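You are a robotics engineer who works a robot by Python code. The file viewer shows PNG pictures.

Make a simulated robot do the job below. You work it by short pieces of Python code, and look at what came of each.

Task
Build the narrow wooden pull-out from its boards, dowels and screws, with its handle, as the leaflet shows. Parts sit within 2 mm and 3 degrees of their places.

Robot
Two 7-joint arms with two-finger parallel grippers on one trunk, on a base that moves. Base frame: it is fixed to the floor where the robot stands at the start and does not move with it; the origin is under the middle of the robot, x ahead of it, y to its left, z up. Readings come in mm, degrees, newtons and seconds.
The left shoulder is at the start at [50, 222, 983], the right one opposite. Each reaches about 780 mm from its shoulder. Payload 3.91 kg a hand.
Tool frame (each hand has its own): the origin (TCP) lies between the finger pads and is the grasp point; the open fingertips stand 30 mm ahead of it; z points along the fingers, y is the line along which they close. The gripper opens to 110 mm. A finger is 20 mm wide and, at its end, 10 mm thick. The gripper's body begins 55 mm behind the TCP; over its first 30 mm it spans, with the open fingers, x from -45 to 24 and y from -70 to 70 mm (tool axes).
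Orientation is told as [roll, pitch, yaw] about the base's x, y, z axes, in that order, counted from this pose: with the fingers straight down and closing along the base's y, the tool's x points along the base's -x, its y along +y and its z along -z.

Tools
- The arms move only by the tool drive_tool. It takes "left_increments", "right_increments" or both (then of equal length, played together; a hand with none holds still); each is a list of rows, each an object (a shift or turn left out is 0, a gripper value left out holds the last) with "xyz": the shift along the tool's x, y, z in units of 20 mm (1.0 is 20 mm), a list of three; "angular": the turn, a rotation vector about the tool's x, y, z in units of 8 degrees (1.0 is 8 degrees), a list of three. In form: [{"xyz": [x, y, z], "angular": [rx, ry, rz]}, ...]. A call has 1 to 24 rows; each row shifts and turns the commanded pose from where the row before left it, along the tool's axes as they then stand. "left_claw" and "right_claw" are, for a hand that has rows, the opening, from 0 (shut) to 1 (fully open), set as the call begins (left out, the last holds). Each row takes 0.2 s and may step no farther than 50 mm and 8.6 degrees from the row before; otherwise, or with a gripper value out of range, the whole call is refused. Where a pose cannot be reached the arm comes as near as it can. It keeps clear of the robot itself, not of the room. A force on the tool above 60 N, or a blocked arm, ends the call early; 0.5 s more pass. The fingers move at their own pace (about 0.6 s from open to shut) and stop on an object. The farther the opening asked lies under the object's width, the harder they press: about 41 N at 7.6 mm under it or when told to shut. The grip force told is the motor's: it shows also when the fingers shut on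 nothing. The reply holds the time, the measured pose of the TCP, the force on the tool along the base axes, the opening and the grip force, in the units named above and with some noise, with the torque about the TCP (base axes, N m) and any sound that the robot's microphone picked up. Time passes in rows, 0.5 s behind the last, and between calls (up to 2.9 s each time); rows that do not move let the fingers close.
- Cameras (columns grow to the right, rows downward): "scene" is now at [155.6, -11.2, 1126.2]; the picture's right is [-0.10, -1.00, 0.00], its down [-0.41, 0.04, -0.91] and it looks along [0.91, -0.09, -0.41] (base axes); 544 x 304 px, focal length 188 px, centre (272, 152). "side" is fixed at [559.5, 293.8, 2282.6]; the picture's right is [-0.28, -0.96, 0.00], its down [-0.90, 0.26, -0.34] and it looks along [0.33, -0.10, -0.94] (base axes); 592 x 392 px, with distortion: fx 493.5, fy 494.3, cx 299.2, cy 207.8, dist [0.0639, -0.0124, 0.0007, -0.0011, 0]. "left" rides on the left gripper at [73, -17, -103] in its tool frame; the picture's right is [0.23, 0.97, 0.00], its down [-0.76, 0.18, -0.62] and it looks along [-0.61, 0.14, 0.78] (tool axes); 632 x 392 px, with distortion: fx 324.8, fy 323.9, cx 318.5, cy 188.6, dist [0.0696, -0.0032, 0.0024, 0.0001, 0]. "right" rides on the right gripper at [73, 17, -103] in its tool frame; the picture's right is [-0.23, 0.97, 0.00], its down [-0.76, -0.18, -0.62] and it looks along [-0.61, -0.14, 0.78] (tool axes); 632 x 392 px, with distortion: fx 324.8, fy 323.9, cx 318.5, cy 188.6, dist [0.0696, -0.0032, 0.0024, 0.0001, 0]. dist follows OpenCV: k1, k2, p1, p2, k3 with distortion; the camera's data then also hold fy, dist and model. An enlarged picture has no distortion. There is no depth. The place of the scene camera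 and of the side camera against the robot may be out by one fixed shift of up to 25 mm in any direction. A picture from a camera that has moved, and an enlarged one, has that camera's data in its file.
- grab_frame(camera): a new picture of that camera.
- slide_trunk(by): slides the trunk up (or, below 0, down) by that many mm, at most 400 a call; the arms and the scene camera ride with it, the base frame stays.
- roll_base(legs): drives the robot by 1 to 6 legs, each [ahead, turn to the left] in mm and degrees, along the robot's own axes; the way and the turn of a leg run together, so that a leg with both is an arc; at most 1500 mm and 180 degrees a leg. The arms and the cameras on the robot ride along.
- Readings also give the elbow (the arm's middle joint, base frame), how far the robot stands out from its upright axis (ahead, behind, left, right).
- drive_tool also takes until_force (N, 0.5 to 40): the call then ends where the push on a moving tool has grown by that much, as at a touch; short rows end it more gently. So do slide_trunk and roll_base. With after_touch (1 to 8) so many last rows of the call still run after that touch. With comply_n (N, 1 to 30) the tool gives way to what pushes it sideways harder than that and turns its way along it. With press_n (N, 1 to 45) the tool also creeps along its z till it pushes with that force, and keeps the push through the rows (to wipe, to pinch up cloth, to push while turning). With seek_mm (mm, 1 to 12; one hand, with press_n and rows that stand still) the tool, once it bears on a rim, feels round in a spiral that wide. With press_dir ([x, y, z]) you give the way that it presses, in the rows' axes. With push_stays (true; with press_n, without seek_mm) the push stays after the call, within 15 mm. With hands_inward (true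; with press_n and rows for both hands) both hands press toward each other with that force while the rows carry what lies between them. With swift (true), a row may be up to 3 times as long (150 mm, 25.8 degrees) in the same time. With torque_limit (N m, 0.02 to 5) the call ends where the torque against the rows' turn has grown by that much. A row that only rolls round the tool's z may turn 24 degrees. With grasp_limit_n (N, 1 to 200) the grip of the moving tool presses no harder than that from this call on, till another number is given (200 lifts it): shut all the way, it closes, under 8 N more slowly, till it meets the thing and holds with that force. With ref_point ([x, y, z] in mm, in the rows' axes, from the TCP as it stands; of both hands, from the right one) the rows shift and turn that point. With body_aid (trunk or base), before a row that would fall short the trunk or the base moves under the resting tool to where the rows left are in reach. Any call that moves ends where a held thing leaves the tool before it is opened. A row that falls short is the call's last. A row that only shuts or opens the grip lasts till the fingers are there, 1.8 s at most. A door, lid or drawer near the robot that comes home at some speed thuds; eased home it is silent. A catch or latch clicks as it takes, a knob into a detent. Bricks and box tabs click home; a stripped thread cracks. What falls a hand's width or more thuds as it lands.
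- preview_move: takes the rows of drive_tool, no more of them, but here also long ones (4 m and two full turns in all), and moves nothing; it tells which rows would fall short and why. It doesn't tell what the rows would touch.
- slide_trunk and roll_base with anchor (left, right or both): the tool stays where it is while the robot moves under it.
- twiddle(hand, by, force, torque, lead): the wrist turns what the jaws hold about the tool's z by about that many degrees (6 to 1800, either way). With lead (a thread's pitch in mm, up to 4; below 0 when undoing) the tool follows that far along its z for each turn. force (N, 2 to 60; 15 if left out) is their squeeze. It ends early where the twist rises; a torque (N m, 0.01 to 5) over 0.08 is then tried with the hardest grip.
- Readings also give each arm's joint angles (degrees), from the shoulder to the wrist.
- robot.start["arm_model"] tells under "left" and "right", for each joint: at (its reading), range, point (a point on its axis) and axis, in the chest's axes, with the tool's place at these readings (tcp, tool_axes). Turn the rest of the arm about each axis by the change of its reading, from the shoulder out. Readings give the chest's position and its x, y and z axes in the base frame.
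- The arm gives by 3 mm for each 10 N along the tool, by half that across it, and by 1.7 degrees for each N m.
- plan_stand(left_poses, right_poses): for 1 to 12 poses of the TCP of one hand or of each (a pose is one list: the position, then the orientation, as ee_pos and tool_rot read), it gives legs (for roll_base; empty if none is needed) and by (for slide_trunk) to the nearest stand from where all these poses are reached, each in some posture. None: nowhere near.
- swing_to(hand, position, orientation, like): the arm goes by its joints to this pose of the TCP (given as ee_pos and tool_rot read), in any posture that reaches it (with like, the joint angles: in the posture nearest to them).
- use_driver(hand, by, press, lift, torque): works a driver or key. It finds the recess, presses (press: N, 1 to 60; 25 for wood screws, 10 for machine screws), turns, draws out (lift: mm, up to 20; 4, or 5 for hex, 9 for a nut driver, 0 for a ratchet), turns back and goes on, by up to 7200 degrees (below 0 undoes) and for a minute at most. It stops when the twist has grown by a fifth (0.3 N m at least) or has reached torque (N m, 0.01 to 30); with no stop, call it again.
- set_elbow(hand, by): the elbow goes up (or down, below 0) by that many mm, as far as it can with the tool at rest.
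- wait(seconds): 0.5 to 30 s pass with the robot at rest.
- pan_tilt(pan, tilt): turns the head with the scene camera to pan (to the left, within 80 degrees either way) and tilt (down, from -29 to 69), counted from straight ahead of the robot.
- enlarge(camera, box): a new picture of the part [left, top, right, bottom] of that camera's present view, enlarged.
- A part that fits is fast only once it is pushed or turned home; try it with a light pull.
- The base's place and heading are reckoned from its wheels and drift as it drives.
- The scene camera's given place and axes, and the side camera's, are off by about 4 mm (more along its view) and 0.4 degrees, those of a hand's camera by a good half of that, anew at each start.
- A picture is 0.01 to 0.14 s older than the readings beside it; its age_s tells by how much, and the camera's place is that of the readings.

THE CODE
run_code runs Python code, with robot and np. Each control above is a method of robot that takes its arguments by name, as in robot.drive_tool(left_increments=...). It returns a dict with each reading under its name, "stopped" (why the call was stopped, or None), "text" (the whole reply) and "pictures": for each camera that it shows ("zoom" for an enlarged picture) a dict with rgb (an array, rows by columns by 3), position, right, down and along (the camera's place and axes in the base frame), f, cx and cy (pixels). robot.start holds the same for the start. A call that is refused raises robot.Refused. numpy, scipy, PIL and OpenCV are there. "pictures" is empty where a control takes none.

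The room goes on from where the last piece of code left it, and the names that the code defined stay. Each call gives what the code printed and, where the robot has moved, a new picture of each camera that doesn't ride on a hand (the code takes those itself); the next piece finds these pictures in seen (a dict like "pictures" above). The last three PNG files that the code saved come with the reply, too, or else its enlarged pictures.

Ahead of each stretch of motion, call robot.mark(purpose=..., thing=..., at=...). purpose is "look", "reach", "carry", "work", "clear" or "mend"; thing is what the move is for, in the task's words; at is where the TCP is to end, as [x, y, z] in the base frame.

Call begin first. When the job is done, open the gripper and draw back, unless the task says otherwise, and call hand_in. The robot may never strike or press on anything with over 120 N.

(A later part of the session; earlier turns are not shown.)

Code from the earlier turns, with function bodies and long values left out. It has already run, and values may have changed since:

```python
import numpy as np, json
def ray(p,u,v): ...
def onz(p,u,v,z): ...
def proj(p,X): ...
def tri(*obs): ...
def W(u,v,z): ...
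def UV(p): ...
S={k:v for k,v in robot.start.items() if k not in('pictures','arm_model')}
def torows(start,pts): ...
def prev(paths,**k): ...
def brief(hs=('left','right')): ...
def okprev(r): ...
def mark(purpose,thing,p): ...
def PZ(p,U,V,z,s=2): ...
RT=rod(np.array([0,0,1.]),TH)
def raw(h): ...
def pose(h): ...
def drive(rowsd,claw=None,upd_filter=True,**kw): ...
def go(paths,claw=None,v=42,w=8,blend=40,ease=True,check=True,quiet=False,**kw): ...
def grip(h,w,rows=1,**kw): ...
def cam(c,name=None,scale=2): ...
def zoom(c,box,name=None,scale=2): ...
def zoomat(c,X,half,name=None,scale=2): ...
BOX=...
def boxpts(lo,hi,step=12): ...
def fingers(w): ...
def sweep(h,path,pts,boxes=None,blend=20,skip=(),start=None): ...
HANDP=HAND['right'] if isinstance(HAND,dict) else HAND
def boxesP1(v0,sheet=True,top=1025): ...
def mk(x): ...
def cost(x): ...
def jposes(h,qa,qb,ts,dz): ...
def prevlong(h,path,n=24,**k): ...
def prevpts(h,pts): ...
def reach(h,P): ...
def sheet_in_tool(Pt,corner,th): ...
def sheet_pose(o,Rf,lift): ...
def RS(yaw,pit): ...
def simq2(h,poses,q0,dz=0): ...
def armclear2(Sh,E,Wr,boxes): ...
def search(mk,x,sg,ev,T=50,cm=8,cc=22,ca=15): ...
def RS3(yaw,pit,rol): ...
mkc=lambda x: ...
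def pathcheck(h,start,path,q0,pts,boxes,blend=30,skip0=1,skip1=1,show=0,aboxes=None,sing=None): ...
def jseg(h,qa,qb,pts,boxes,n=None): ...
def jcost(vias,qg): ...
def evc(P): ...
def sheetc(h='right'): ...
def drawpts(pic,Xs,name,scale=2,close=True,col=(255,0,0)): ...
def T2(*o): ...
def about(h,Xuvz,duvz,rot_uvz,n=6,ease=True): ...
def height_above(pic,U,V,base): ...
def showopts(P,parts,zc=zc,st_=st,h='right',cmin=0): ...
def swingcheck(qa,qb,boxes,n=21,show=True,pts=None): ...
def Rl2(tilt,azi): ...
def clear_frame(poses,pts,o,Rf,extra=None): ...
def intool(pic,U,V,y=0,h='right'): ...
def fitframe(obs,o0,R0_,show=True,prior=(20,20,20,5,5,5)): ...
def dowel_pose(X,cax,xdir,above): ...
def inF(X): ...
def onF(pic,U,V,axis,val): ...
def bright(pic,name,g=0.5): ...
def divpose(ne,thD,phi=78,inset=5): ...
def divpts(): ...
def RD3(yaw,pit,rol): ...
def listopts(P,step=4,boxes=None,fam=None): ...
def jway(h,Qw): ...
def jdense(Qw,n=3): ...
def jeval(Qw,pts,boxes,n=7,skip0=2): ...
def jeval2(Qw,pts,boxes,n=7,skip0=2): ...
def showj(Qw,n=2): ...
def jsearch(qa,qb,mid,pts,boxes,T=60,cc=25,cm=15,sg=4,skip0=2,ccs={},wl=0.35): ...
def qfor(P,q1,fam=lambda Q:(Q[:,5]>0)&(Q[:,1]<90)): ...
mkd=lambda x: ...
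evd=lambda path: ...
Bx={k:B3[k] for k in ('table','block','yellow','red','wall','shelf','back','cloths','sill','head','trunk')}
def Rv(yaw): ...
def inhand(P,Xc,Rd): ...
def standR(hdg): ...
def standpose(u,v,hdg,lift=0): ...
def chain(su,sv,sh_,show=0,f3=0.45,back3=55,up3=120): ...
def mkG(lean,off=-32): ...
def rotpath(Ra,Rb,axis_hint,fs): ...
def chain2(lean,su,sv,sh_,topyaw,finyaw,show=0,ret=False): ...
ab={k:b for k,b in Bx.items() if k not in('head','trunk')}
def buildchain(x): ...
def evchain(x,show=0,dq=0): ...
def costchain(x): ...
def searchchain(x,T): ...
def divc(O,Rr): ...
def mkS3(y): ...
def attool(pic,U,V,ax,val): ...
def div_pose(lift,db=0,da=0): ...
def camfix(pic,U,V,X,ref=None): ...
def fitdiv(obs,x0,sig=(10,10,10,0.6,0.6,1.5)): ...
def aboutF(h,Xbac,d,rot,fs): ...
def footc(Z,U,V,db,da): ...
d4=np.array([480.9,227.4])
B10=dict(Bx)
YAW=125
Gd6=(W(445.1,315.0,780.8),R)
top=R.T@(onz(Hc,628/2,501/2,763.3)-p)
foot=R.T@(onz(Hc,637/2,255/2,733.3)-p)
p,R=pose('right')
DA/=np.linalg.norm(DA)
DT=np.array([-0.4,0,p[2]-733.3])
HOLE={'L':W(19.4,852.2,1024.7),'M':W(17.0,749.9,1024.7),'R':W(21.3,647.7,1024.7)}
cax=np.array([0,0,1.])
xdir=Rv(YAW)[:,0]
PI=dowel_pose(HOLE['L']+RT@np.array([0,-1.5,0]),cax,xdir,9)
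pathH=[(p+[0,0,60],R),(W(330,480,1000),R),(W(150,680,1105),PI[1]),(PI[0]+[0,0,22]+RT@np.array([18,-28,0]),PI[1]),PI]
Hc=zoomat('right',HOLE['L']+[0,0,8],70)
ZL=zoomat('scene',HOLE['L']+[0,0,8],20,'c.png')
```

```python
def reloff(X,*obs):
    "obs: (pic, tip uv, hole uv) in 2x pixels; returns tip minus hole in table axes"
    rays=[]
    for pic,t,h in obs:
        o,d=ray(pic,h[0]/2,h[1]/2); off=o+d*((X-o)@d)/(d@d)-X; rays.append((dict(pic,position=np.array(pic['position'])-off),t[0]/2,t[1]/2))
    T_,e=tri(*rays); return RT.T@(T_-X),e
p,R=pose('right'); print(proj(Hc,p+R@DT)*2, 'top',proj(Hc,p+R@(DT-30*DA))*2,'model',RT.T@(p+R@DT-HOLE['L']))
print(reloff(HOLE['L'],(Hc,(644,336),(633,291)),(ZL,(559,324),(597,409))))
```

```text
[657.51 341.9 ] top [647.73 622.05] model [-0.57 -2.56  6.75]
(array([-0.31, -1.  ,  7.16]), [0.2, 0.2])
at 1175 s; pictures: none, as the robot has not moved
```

```python
mark('work','dowel',HOLE['L']+[0,0,40])
def pushin(off,extra=15,uf=19):
    p,R=pose('right'); z=0; pts=[]; tot=off[2]+extra; n=int(np.ceil(tot/2.3))
    for k in range(1,n+1): pts.append((p+RT@np.array([-off[0]*min(1,k/2),-off[1]*min(1,k/2),-tot*k/n]),R))
    z0=raw('right')[0][2]; r=drive({'right':torows((p,R),pts)},until_force=uf); brief(); print('depth',z0-raw('right')[0][2]-off[2]); return r
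r=pushin((-0.3,-1.0,7.2))
ZL=zoomat('scene',HOLE['L']+[0,0,8],20,'c.png')
```

```text
left: uvz [-32.18 771.04 718.52] z_ax [ 1.   -0.09  0.01] x_ax [-0.09 -1.   -0.  ] F [ 0.75  1.67 -1.  ] T [-0.04  0.23  0.01] w 50.4 g 40.5
    q [49.0, 12.1, -109.0, 53.8, -136.2, -45.3, -73.8] elbow [-419.59  728.72  921.5 ]
right: uvz [  19.33  850.63 1057.12] z_ax [ 0.   -0.01 -1.  ] x_ax [ 0.57 -0.82  0.01] F [ 0.84 -0.43 11.9 ] T [-0.06 -0.09  0.03] w 6.1 g 41.1
    q [109.9, 17.0, -98.7, 62.5, 108.1, -96.6, -10.6] elbow [ 118.43  586.23 1214.3 ]
depth 7.000000000000045
at 1178 s; pictures: scene, side, c.png
```

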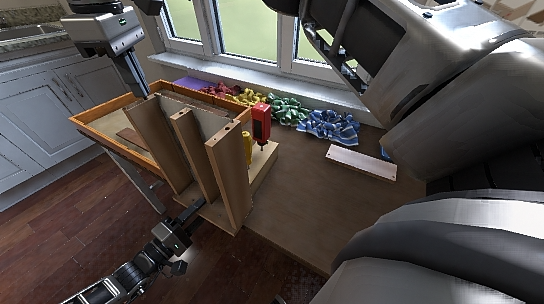

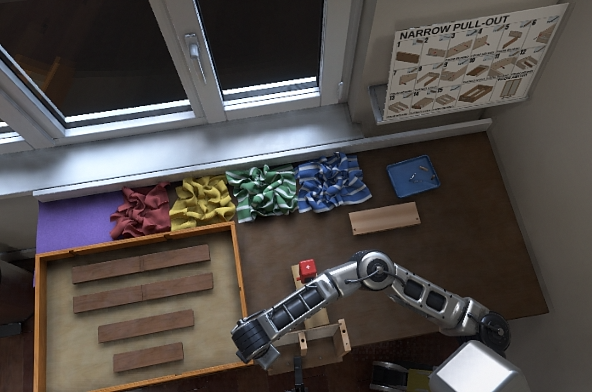

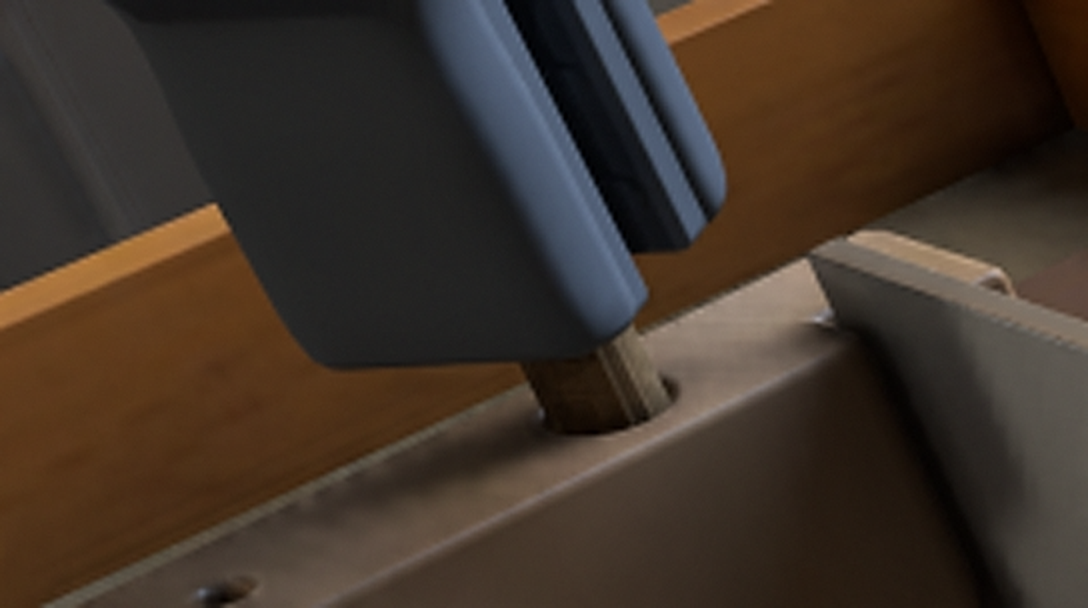

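```python
def relax(h='right',n=2):
    "take the commanded pose back to where the loaded hand really is"
    p,R=pose(h); dz=raw(h)[0][2]-p[2]; return drive({h:torows((p,R),[(p+[0,0,dz*k/n],R) for k in range(1,n+1)])})
def topress(rise):
    relax(); print('F',S['right_ft_force'])
    p,R=pose('right'); r=drive({'right':[{}]+torows((p,R),[(p+[0,0,rise*f],R) for f in (0.3,0.75,1)])},{'right':13}); print(S['right_grip_width'],UV(raw('right')[0]))
topress(12.1+4.5)
ZL=zoomat('scene',HOLE['L']+[0,0,16],20,'c.png')
```

```text
F [-1.2, -0.6, -1.6]
13.4 [  20.64  853.05 1082.7 ]
at 1182 s; pictures: scene, side, c.png
```

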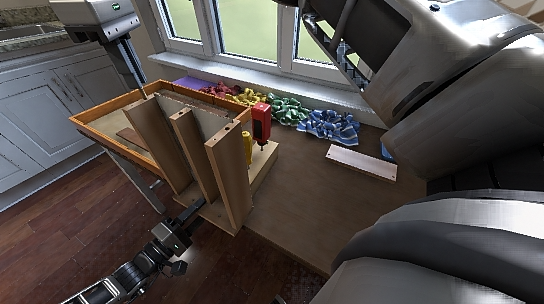

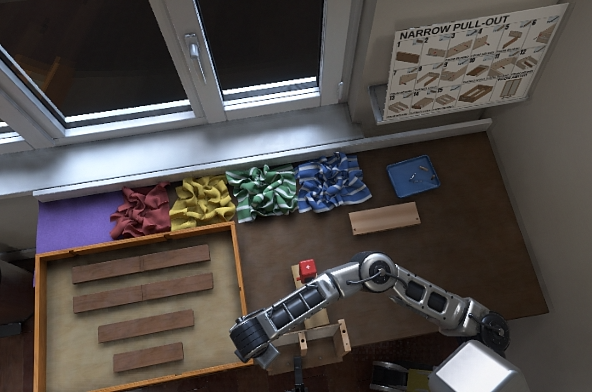

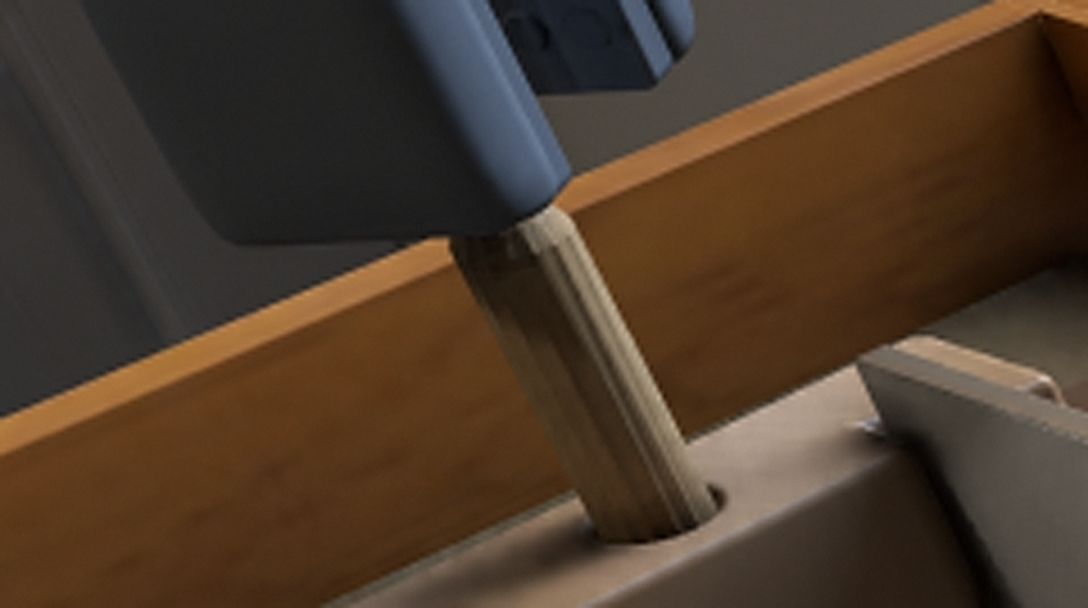

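```python
def pressdown(total,n,claw=None,uf=40,lead=0):
    p,R=pose('right'); rows=[{}]*lead+torows((p,R),[(p+[0,0,-total*k/n],R) for k in range(1,n+1)])
    r=drive({'right':rows},claw,**({'until_force':uf} if uf else {})); print('F',(RT.T@np.array(S['right_ft_force'])).round(1),'tip z',round(raw('right')[0][2]-30,1),UV(raw('right')[0]).round(1),'w',S['right_grip_width'],'left F',(RT.T@np.array(S['left_ft_force'])).round(1)); return r
grip('right',0)
r=pressdown(35,12)
ZL=zoomat('scene',HOLE['L']+[0,0,8],20,'c.png')
```

```text
right width 0.0 grip 30.7 F [-0.37 -0.33  0.5 ] T [ 0.01 -0.02 -0.01]
F [ 3.1  2.5 35.2] tip z 1038.6 [  19.6  850.5 1068.6] w 0.0 left F [ 3.1  2.9 -1.7]
at 1187 s; pictures: scene, side, c.png
```

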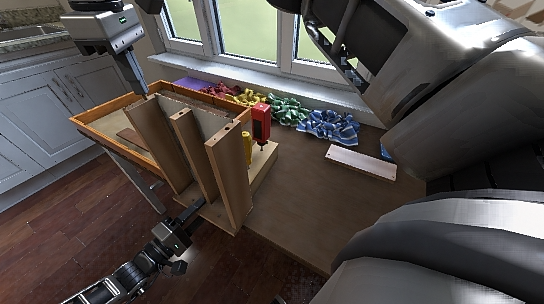

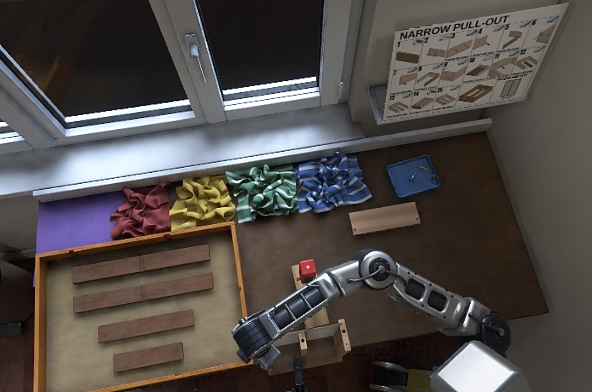

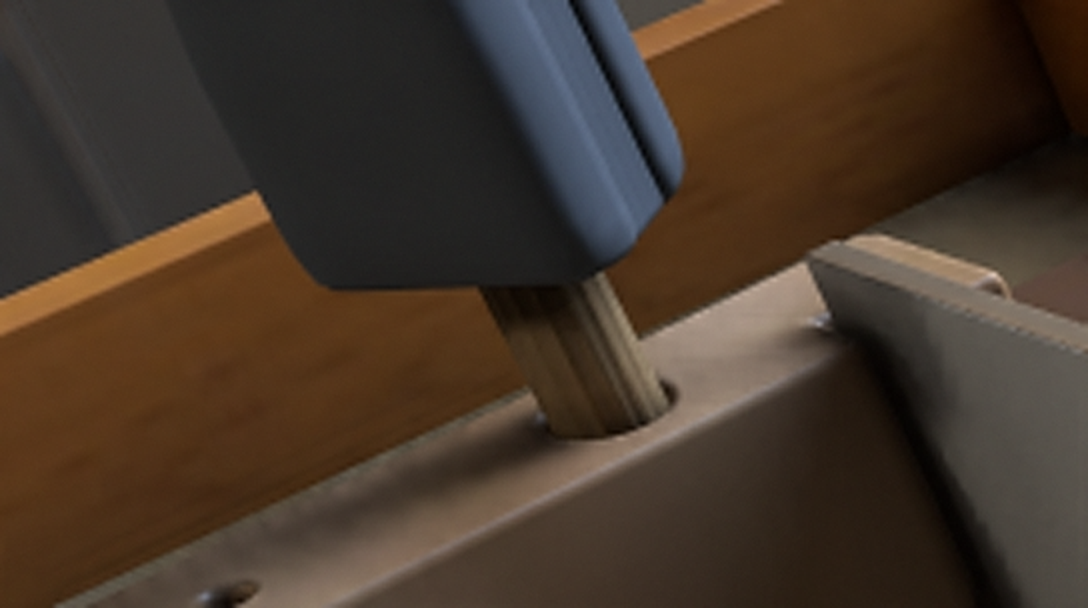

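```python
r=pressdown(10,6,uf=None)
r=pressdown(2.2,2,uf=None)
ZL=zoomat('scene',HOLE['L']+[0,0,8],20,'c.png')
```

```text
F [ 2.9  1.9 45.6] tip z 1033.5 [  20.5  851.7 1063.5] w 0.0 left F [ 3.1  4.  -3.5]
F [ 3.2  2.3 48.1] tip z 1032.2 [  20.5  852.  1062.2] w 0.0 left F [ 3.9  4.  -5. ]
at 1191 s; pictures: scene, side, c.png
```

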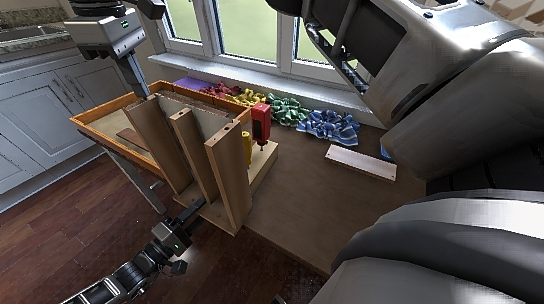

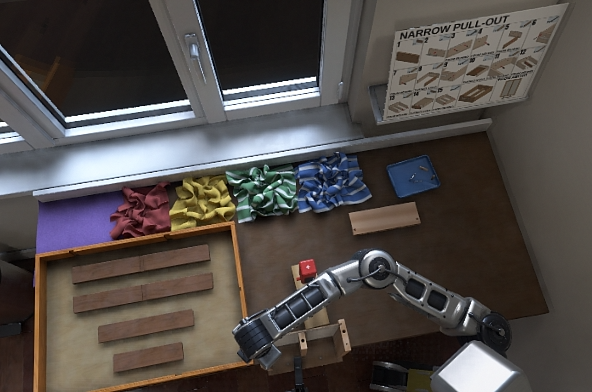

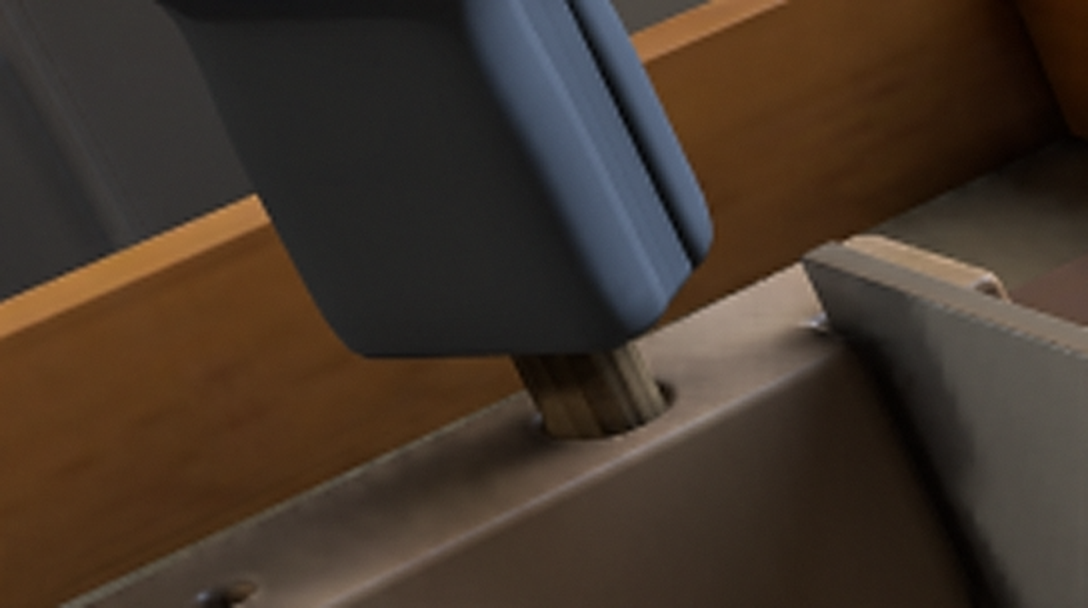

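```python
p,R=pose('right'); dz=raw('right')[0][2]-p[2]+14
mark('clear','dowel',p+[0,0,dz])
r=drive({'right':torows((p,R),[(p+[0,0,dz*f],R) for f in (0.15,0.4,0.65,0.87,1)])},); brief()
ZL=zoomat('scene',HOLE['L']+[0,0,8],20,'c.png'); Hc=zoomat('right',HOLE['L']+[0,0,8],70); bright(Hc,'b.png',0.7)
```

```text
left: uvz [-32.18 771.04 718.52] z_ax [ 1.   -0.09  0.01] x_ax [-0.09 -1.   -0.  ] F [-0.31 -1.03 -0.6 ] T [-0.03  0.19  0.07] w 50.4 g 41.3
    q [49.0, 12.1, -109.0, 53.9, -136.2, -45.3, -74.0] elbow [-417.81  731.19  920.4 ]
right: uvz [  19.96  851.08 1075.85] z_ax [ 0.   -0.01 -1.  ] x_ax [ 0.57 -0.82  0.  ] F [0.29 0.13 0.6 ] T [0.02 0.01 0.  ] w 0.0 g 29.7
    q [111.6, 16.4, -99.7, 61.5, 109.9, -97.2, -11.2] elbow [ 116.81  585.29 1226.8 ]
at 1193 s; pictures: scene, side, c.png, b.png
```

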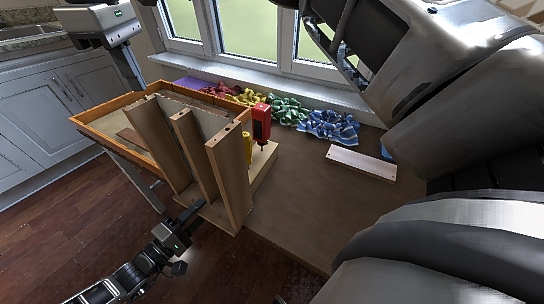

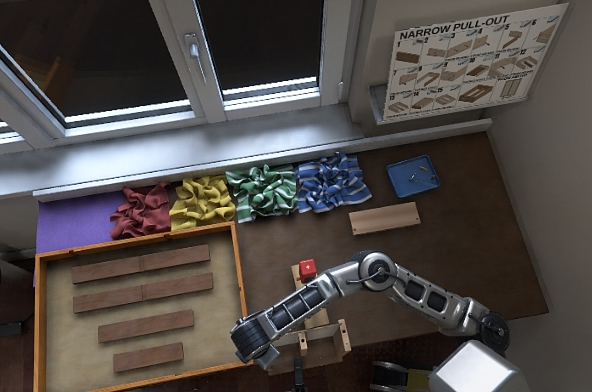

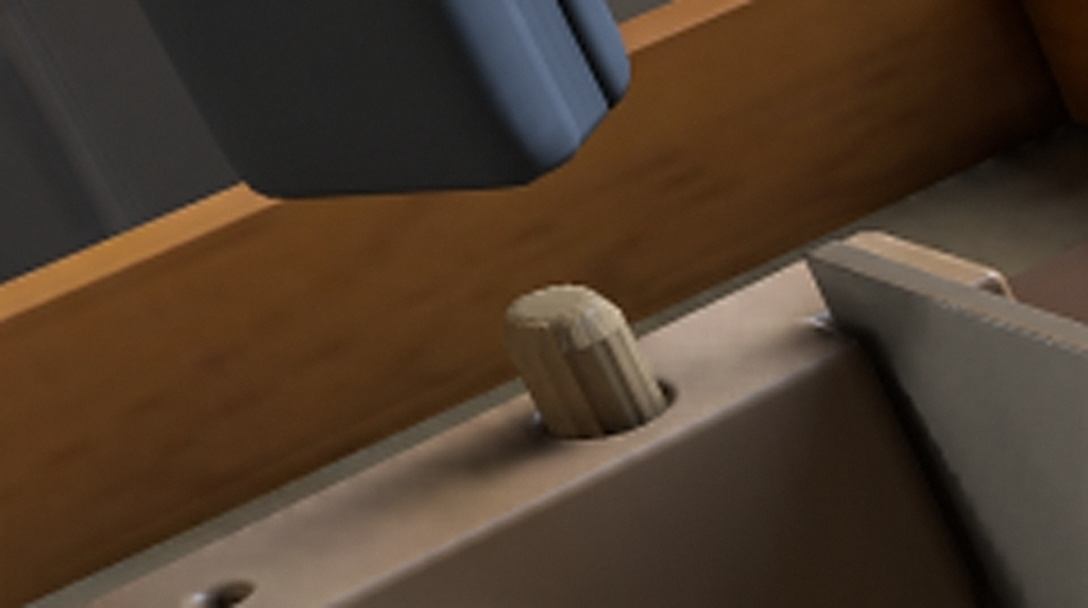

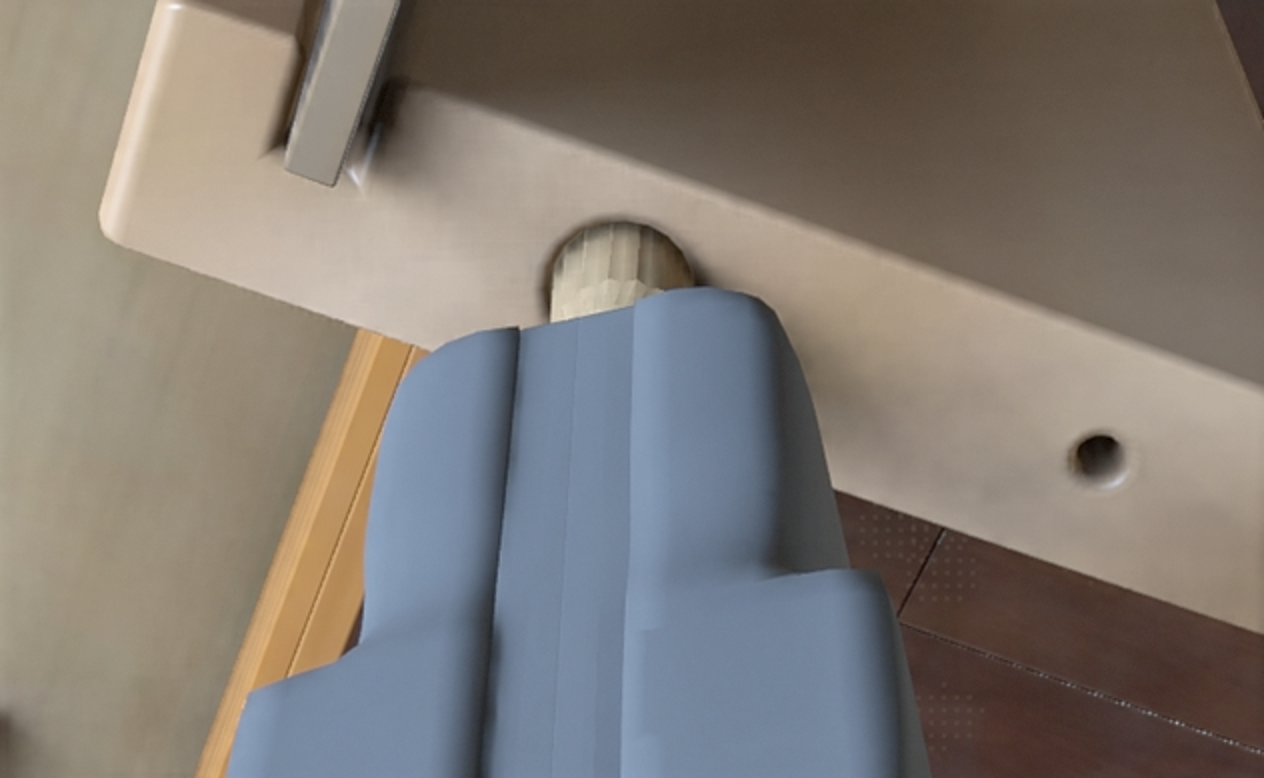

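```python
def proud(Z,top,hole,zt=1024.7):
    b=PZ(Z,*hole,zt); return [round(x,2) for x in height_above(Z,*top,b)]
print(proud(ZL,(556,301),(605,408)))
print('scale check px per mm',(proj(ZL,HOLE['L']+[0,0,10])-proj(ZL,HOLE['L']))*2/10)
LF=zoom('side',[392,20,572,130],'a.png')
```

```text
[np.float64(8.36), np.float64(0.32)]
scale check px per mm [ -6.47 -12.69]
at 1195 s; pictures: a.png
```

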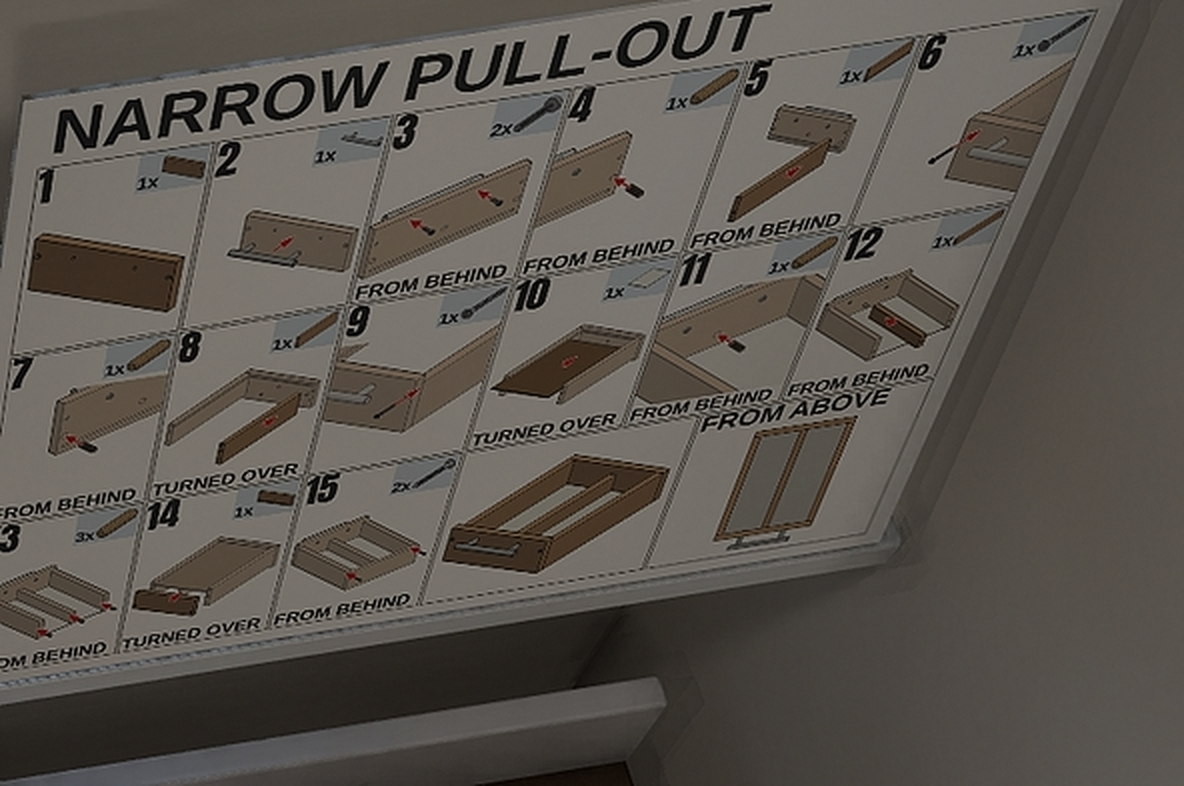

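```python
p,R=pose('right')
Gd4=(W(480.5,227.2,780.8),Rv(YAW))
pathT=[(p+[0,0,16]+RT@np.array([15,-22,0]),R),(W(170,640,1085),Rv(YAW)),(W(440,290,900),Rv(YAW)),(Gd4[0]+[0,0,32],Rv(YAW))]
m=pathcheck('right',(p,R),pathT,S['right_joint angles'],np.r_[HANDP,fingers(24)],B10,show=4,skip0=1,skip1=0,aboxes=ab)
mark('reach','dowel',Gd4[0])
r=go({'right':pathT},claw={'right':22},v=44,w=7,blend=30)
Hc=zoomat('right',W(*d4,755),90); bright(Hc,'a.png',0.6)
```

```text
[  31.  835. 1086.] [113.  20. -99.  66. 110. -98. -10.] E [ 133.  570. 1230.] 17
   [ 195.  607. 1068.] [ 122.   73. -101.  109.  106. -106.  -19.] E [ 254.  337. 1173.] 9
   [344. 415. 966.] [ 110.  111.  -97.  105.   86. -104.  -62.] E [ 199.  175. 1088.] 11
   [481. 227. 813.] [ 117.  110. -127.   50.   90.  -76. -112.] E [ 203.  185. 1071.] 20
{'shelf': 25, 'sill': 0, 'frame': 29} arm 35 margin 5 n 39
right: uvz [481.36 227.82 813.91] z_ax [ 0. -0. -1.] x_ax [ 0.57 -0.82  0.  ] F [ 0.43 -0.36  0.7 ] T [0.01 0.01 0.01] w 21.9 g 0.1
    q [116.7, 108.8, -126.7, 49.4, 90.6, -76.1, -112.5] elbow [ 206.43  189.32 1074.5 ]
at 1201 s; pictures: scene, side, a.png
```

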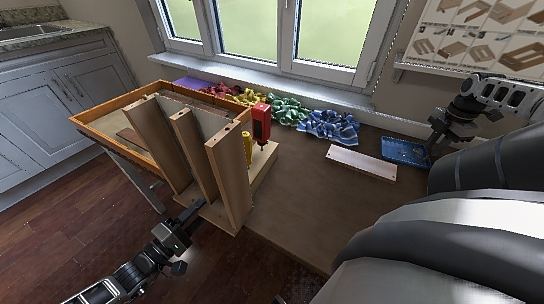

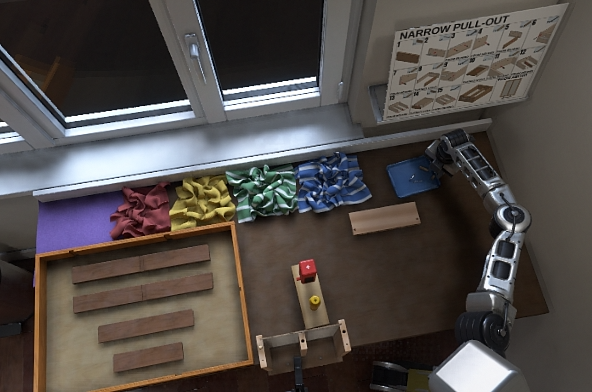

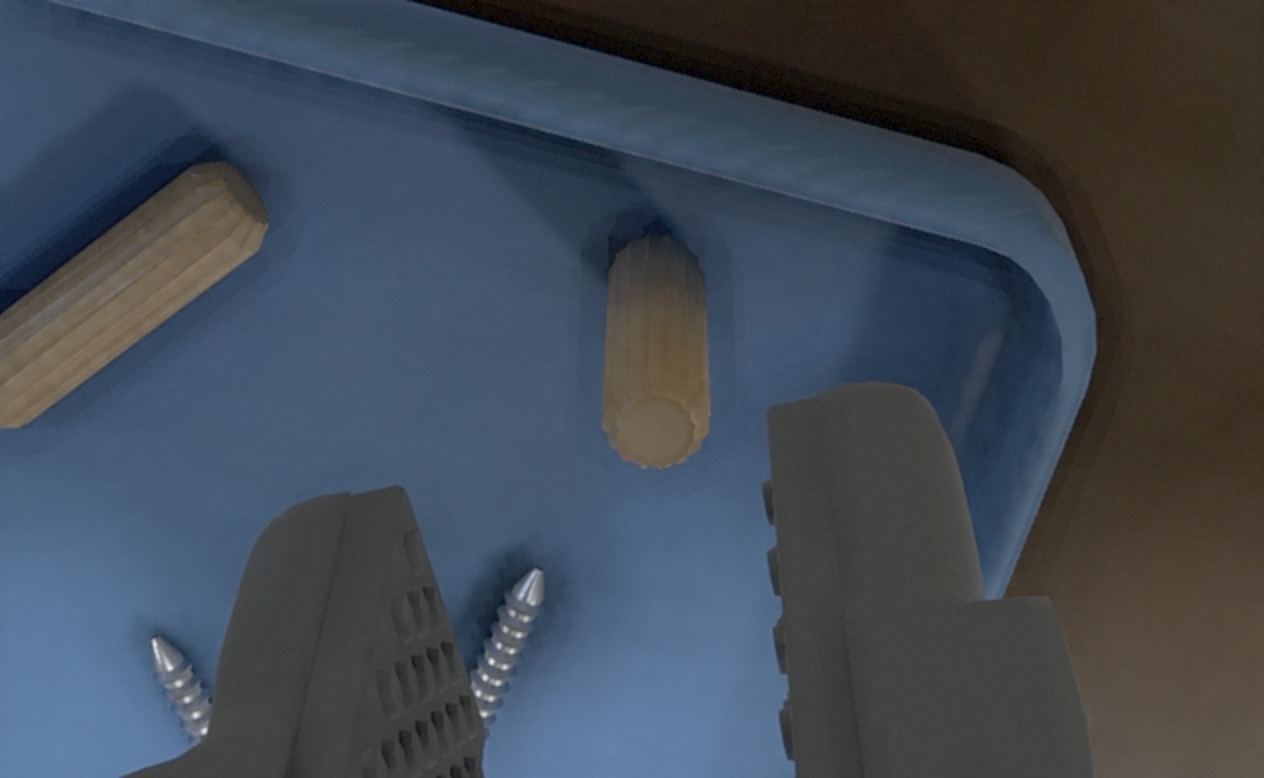

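```python
import inspect
print(UV(onz(Hc,656/2,431/2,763.3)), UV(onz(Hc,656/2,275/2,733.3)))
```

```text
[479.29 226.44 763.3 ] [479.24 226.73 733.3 ]
at 1201 s; pictures: none, as the robot has not moved
```

```python
brief()
H=cam('right')
from PIL import Image
Image.fromarray(H['rgb']).resize((1264,784),Image.LANCZOS).save('h.png')
Z=zoomat('side',W(490,260,740),50,'z.png')
```

```text
left: uvz [-32.18 771.04 718.52] z_ax [ 1.   -0.09  0.01] x_ax [-0.09 -1.   -0.  ] F [-0.75 -0.57  0.7 ] T [-0.04  0.11  0.  ] w 50.4 g 41.1
    q [49.0, 12.1, -109.0, 53.9, -136.2, -45.4, -74.0] elbow [-419.68  728.61  920.1 ]
right: uvz [481.36 227.82 813.91] z_ax [ 0. -0. -1.] x_ax [ 0.57 -0.82  0.  ] F [ 0.43 -0.36  0.7 ] T [0.01 0.01 0.01] w 21.9 g 0.1
    q [116.7, 108.8, -126.7, 49.4, 90.6, -76.1, -112.5] elbow [ 206.43  189.32 1074.5 ]
at 1203 s; pictures: h.png, z.png
```

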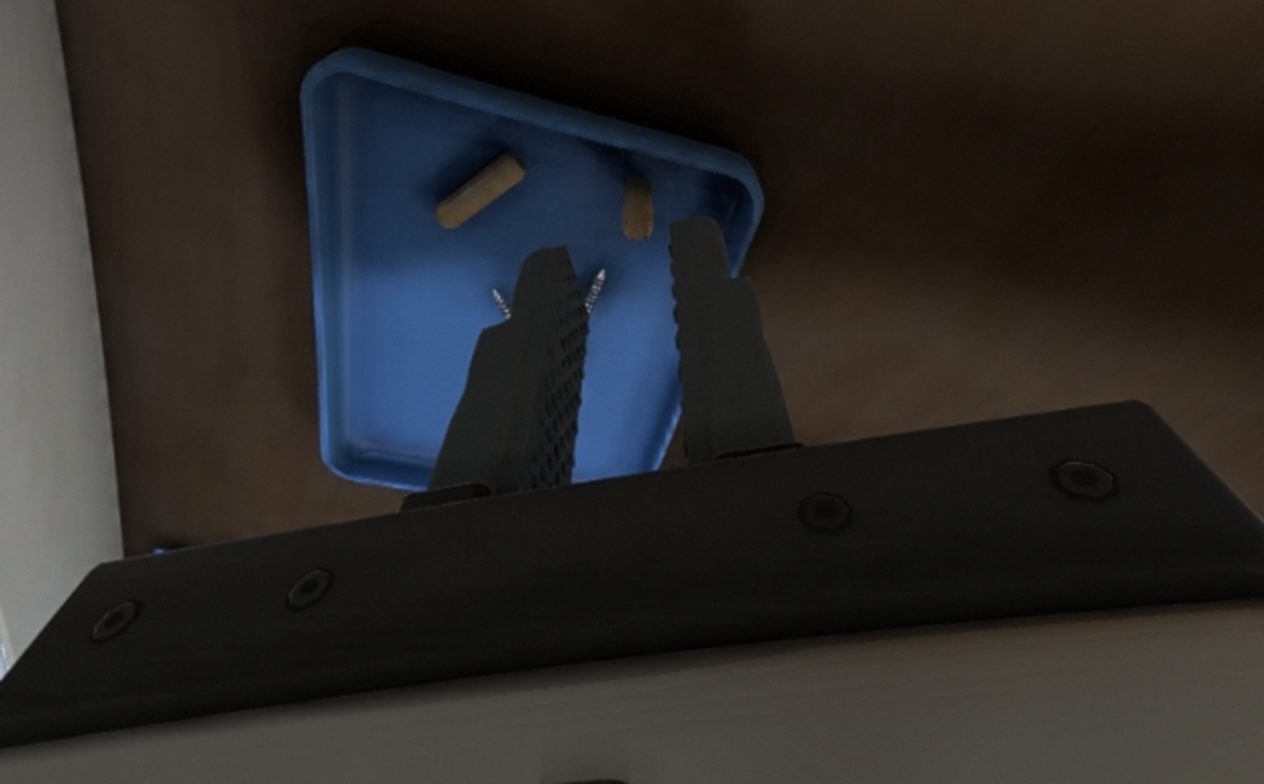

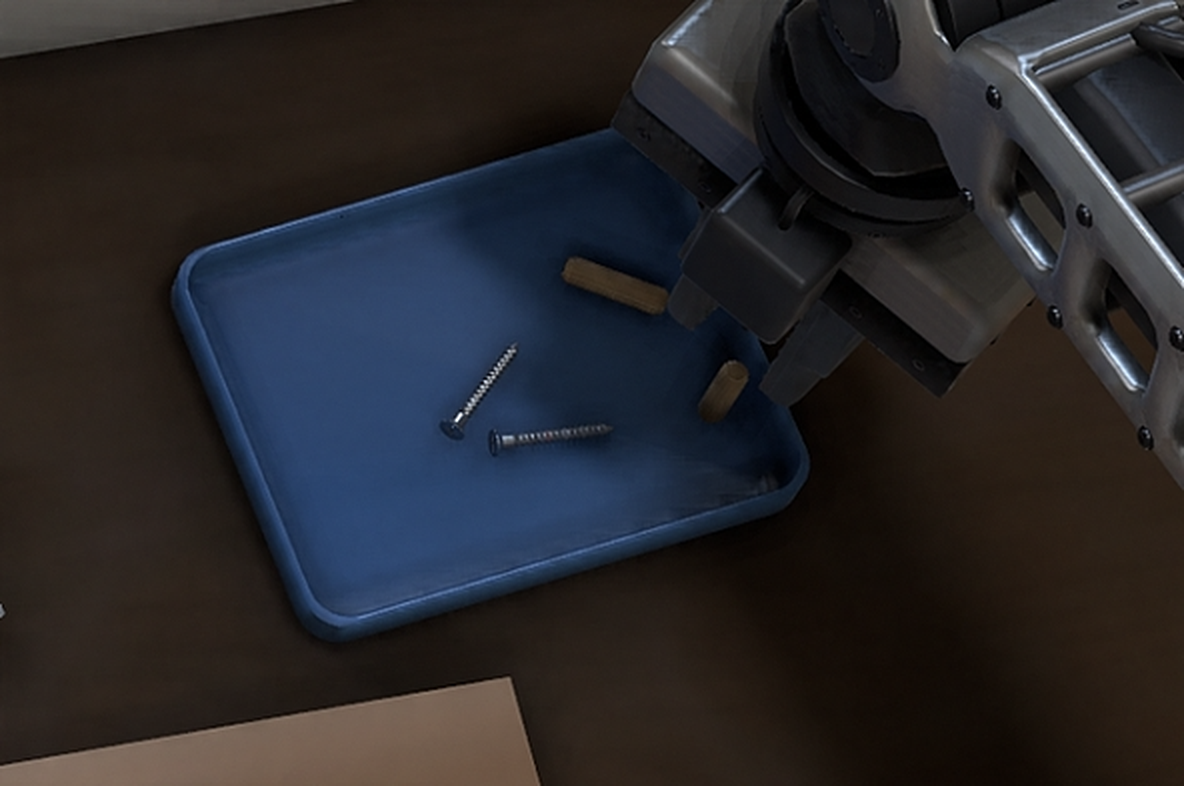

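```python
G=W(479.3,226.5,780.8); mark('reach','dowel',G)
p,R=pose('right')
go({'right':[(G+[0,0,18],R),(G,R)]},v=14,blend=8)
p,R=pose('right')
Hc=zoomat('right',W(479.3,226.5,755),50,'hc.png')
drawpts(Hc,[W(479.3,226.5,763.3),W(479.3,226.5,733.3),p+R@np.array([0,0,17.5]),p+R@np.array([0,0,47.5])],'hc.png')
```

```text
right: uvz [479.62 226.42 779.99] z_ax [ 0.   -0.01 -1.  ] x_ax [ 0.57 -0.82  0.  ] F [-0.03  0.3   0.7 ] T [ 0.02  0.05 -0.01] w 21.9 g 0.1
    q [124.0, 107.7, -140.3, 45.5, 95.0, -70.6, -114.4] elbow [ 209.24  198.31 1062.9 ]
at 1205 s; pictures: scene, side, hc.png
```

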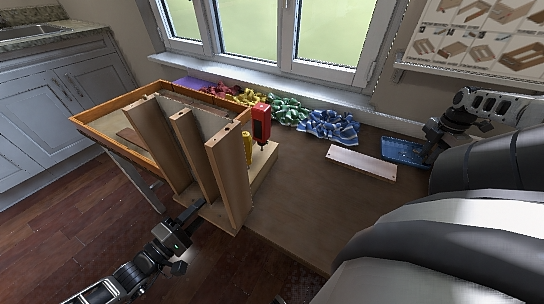

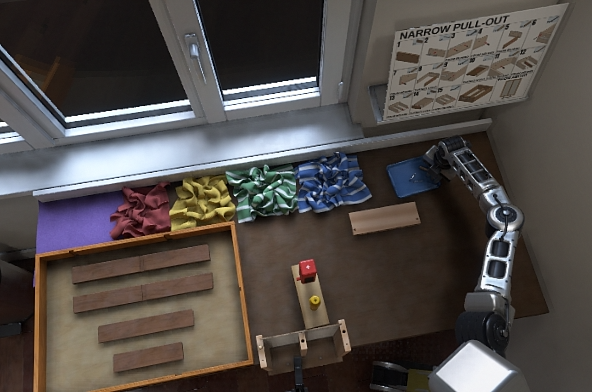

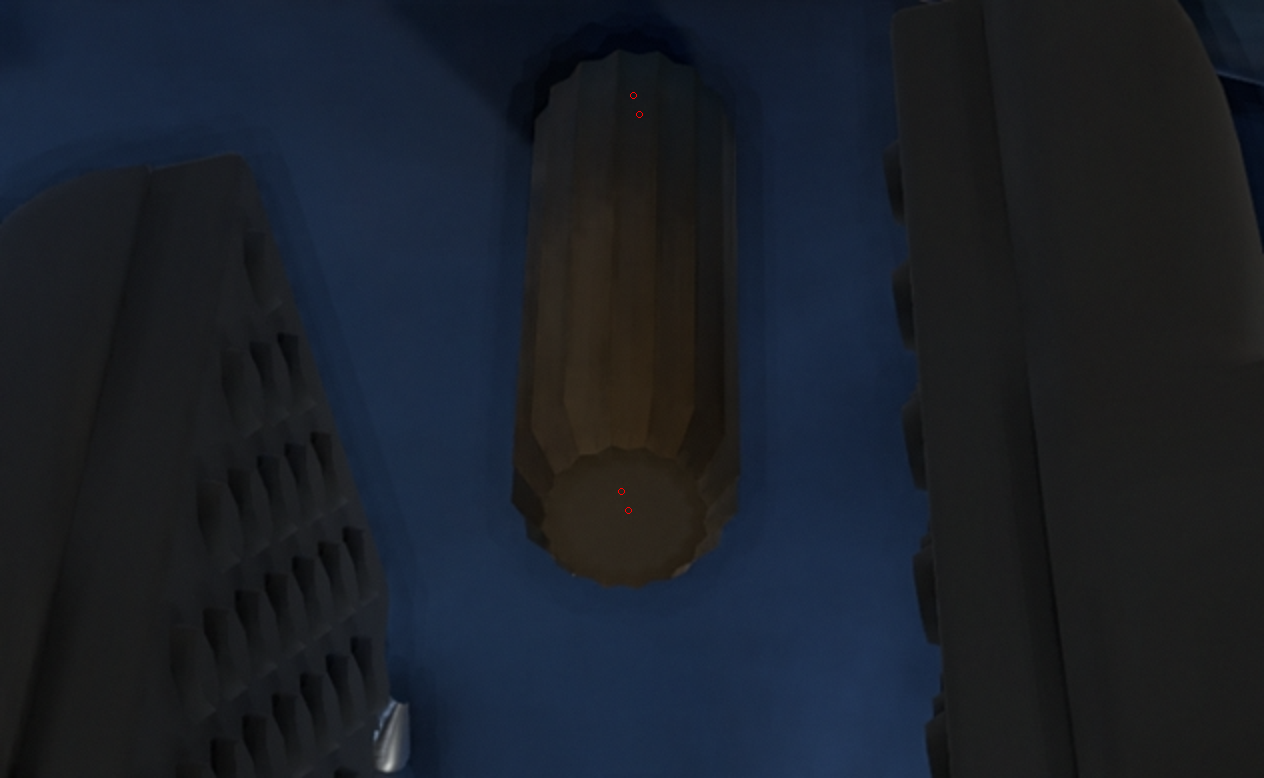

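```python
grip('right',0)
p,R=pose('right')
Hc=zoomat('right',W(479.3,226.5,755),50,'hc.png')
print(UV(p), DA, DT, cax, xdir, RT.T@xdir, RT.T@cax)
print(UV(PI[0]), RT.T@PI[1])
```

```text
right width 6.2 grip 41.0 F [-0.34  0.47 -0.2 ] T [ 0.01 -0.06  0.02]
[479.62 226.42 779.99] [-0.01  0.    1.  ] [-0.4   0.   47.87] [0. 0. 1.] [ 0.5  -0.87  0.  ] [ 0.57 -0.82  0.  ] [0. 0. 1.]
[  19.47  850.6  1081.57] [[ 0.57 -0.82  0.  ]
 [-0.82 -0.57 -0.  ]
 [ 0.01  0.   -1.  ]]
at 1207 s; pictures: scene, side, hc.png
```

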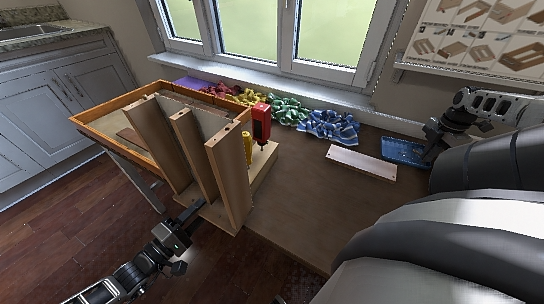

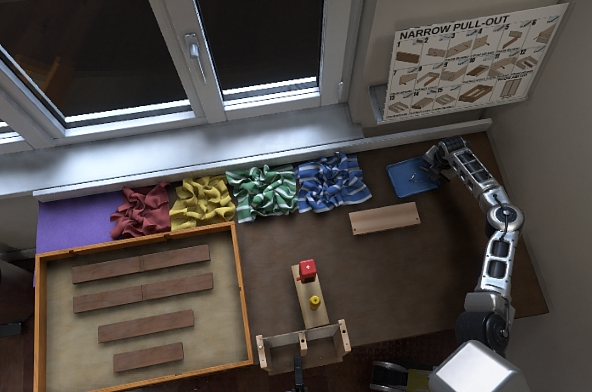

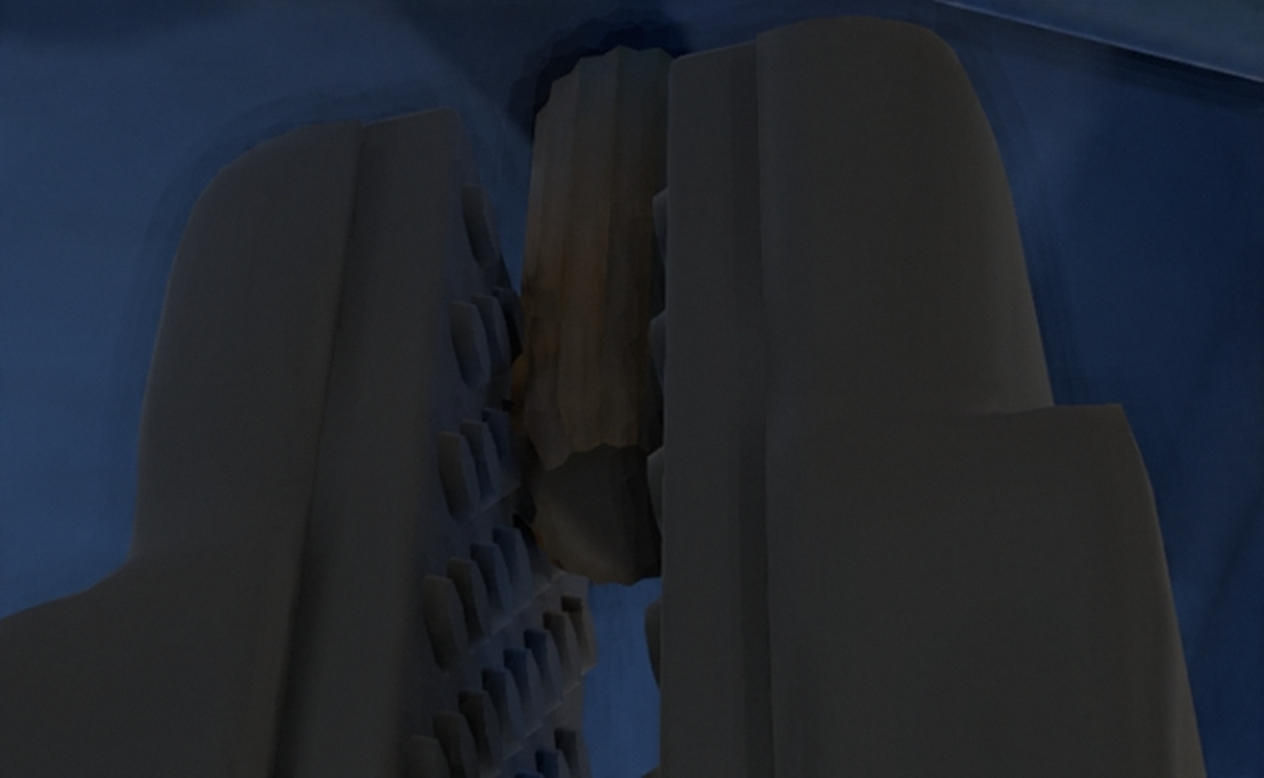

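```python
p,R=pose('right')
DA=R.T@np.array([0,0,-1.]); DT=R.T@(W(479.4,226.5,733.3)-p); print(DA,DT)
PI=dowel_pose(HOLE['M']+RT@np.array([0,-1.0,0]),cax,xdir,9)
path=[(p+[0,0,60],R),(W(330,480,1000),R),(W(130,670,1110),PI[1]),(PI[0]+RT@np.array([15,-12,24]),PI[1]),PI]
print(BOX.keys(), Bx.keys() if isinstance(Bx,dict) else Bx)
bx=boxesP1(750) if 'v0' in inspect.signature(boxesP1).parameters or len(inspect.signature(boxesP1).parameters)>0 else boxesP1()
print(bx)
r=prev({'right':path}); print(okprev(r))
```

```text
[-0. -0.  1.] [-0.41  0.04 46.69]
dict_keys(['table', 'wall', 'shelf', 'backwall', 'block', 'yellow', 'red', 'big', 'door', 'back', 'redbar', 'sheet']) dict_keys(['table', 'block', 'yellow', 'red', 'wall', 'shelf', 'back', 'cloths', 'sill', 'head', 'trunk', 'tray'])
{'table': ([0, -15, 700], [640, 1800, 730]), 'wall': ([-2000, -100, 0], [700, -15, 2500]), 'shelf': ([580, -15, 975], [700, 440, 1500]), 'block': ([64, 659, 730], [260, 741, 800]), 'yellow': ([np.float64(105.58286329130436), np.float64(678.873821461422), 800], [np.float64(139.58286329130436), np.float64(712.873821461422), 925]), 'red': ([184, 680, 800], [228, 724, 955]), 'door': ([-450, -15, 1000], [-320, 45, 1080]), 'big': ([0, 893, 730], [470, 1600, 784]), 'sL': ([-24, 845, 745], [52, 860, 1025]), 'sR': ([-24, 640, 745], [52, 655, 1025]), 'front': ([-36, 640, 730], [52, 860, 745]), 'sh': ([38.5, 650, 745], [42, 850, 1031]), 'lhand': ([-260, 695, 650], [-80, 820, 790])}
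True
at 1209 s; pictures: scene, side
```

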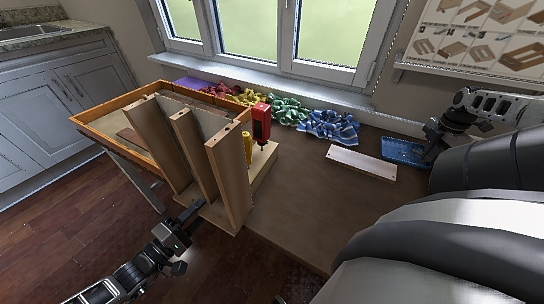

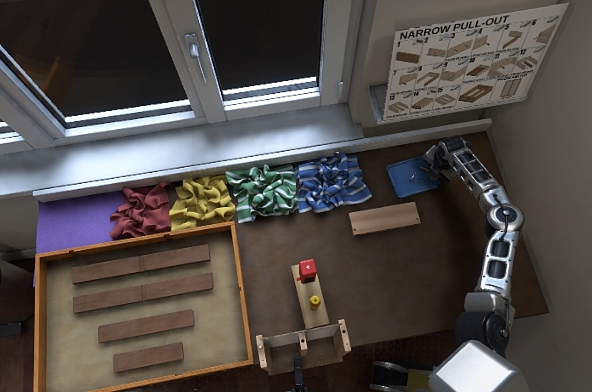

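```python
bx=boxesP1(750); bx['head']=Bx['head']; bx['trunk']=Bx['trunk']; print(Bx['head'],Bx['trunk'])
pts=np.r_[HANDP,fingers(8),[DT]]
path=[(p+[0,0,60],R),(W(330,460,1000),R),(W(140,670,1110),PI[1]),(PI[0]+RT@np.array([12,-10,20]),PI[1]),PI]
bx2={k:b for k,b in bx.items() if k not in('head','trunk')}
o=pathcheck('right',pose('right'),path,S['right_joint angles'],pts,bx2,show=12)
```

```text
([-330, 330, 1130], [-130, 540, 1330]) ([-420, 250, 300], [-150, 500, 1130])
   [480. 226. 802.] [ 117.  108. -131.   49.   93.  -74. -113.] E [ 205.  190. 1072.] 16
   [464. 250. 856.] [ 108.  113. -111.   63.   86.  -83. -104.] E [ 190.  167. 1083.] 32
   [423. 314. 900.] [ 105.  115. -102.   83.   83.  -91.  -88.] E [ 182.  157. 1087.] 24
   [393. 362. 933.] [106. 114. -98.  93.  84. -97. -77.] E [ 187.  162. 1090.] 18
   [362. 410. 966.] [ 107.  109.  -94.  100.   86. -103.  -66.] E [ 201.  179. 1095.] 12
   [ 318.  473. 1007.] [ 102.  101.  -85.  105.   92. -107.  -51.] E [ 223.  214. 1114.] 8
   [ 277.  518. 1031.] [  81.   93.  -62.  109.   97. -108.  -39.] E [ 239.  248. 1129.] 7
   [ 223.  579. 1062.] [ 100.   79.  -75.  109.  100. -113.  -24.] E [ 255.  317. 1138.] 2
   [ 182.  624. 1086.] [ 121.   68.  -97.  106.  107. -108.  -16.] E [ 250.  360. 1184.] 7
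   [ 138.  669. 1107.] [ 123.   57.  -99.  101.  111. -105.  -11.] E [ 236.  410. 1215.] 10
   [  65.  716. 1104.] [ 121.   43.  -98.   97.  114. -100.   -1.] E [ 207.  472. 1235.] 15
   [  17.  749. 1080.] [117.  34. -99.  94. 113. -96.   4.] E [ 181.  514. 1236.] 19
{'table': 47, 'shelf': 18, 'sh': 20} arm 57 margin 2 n 38
at 1209 s; pictures: none, as the robot has not moved
```

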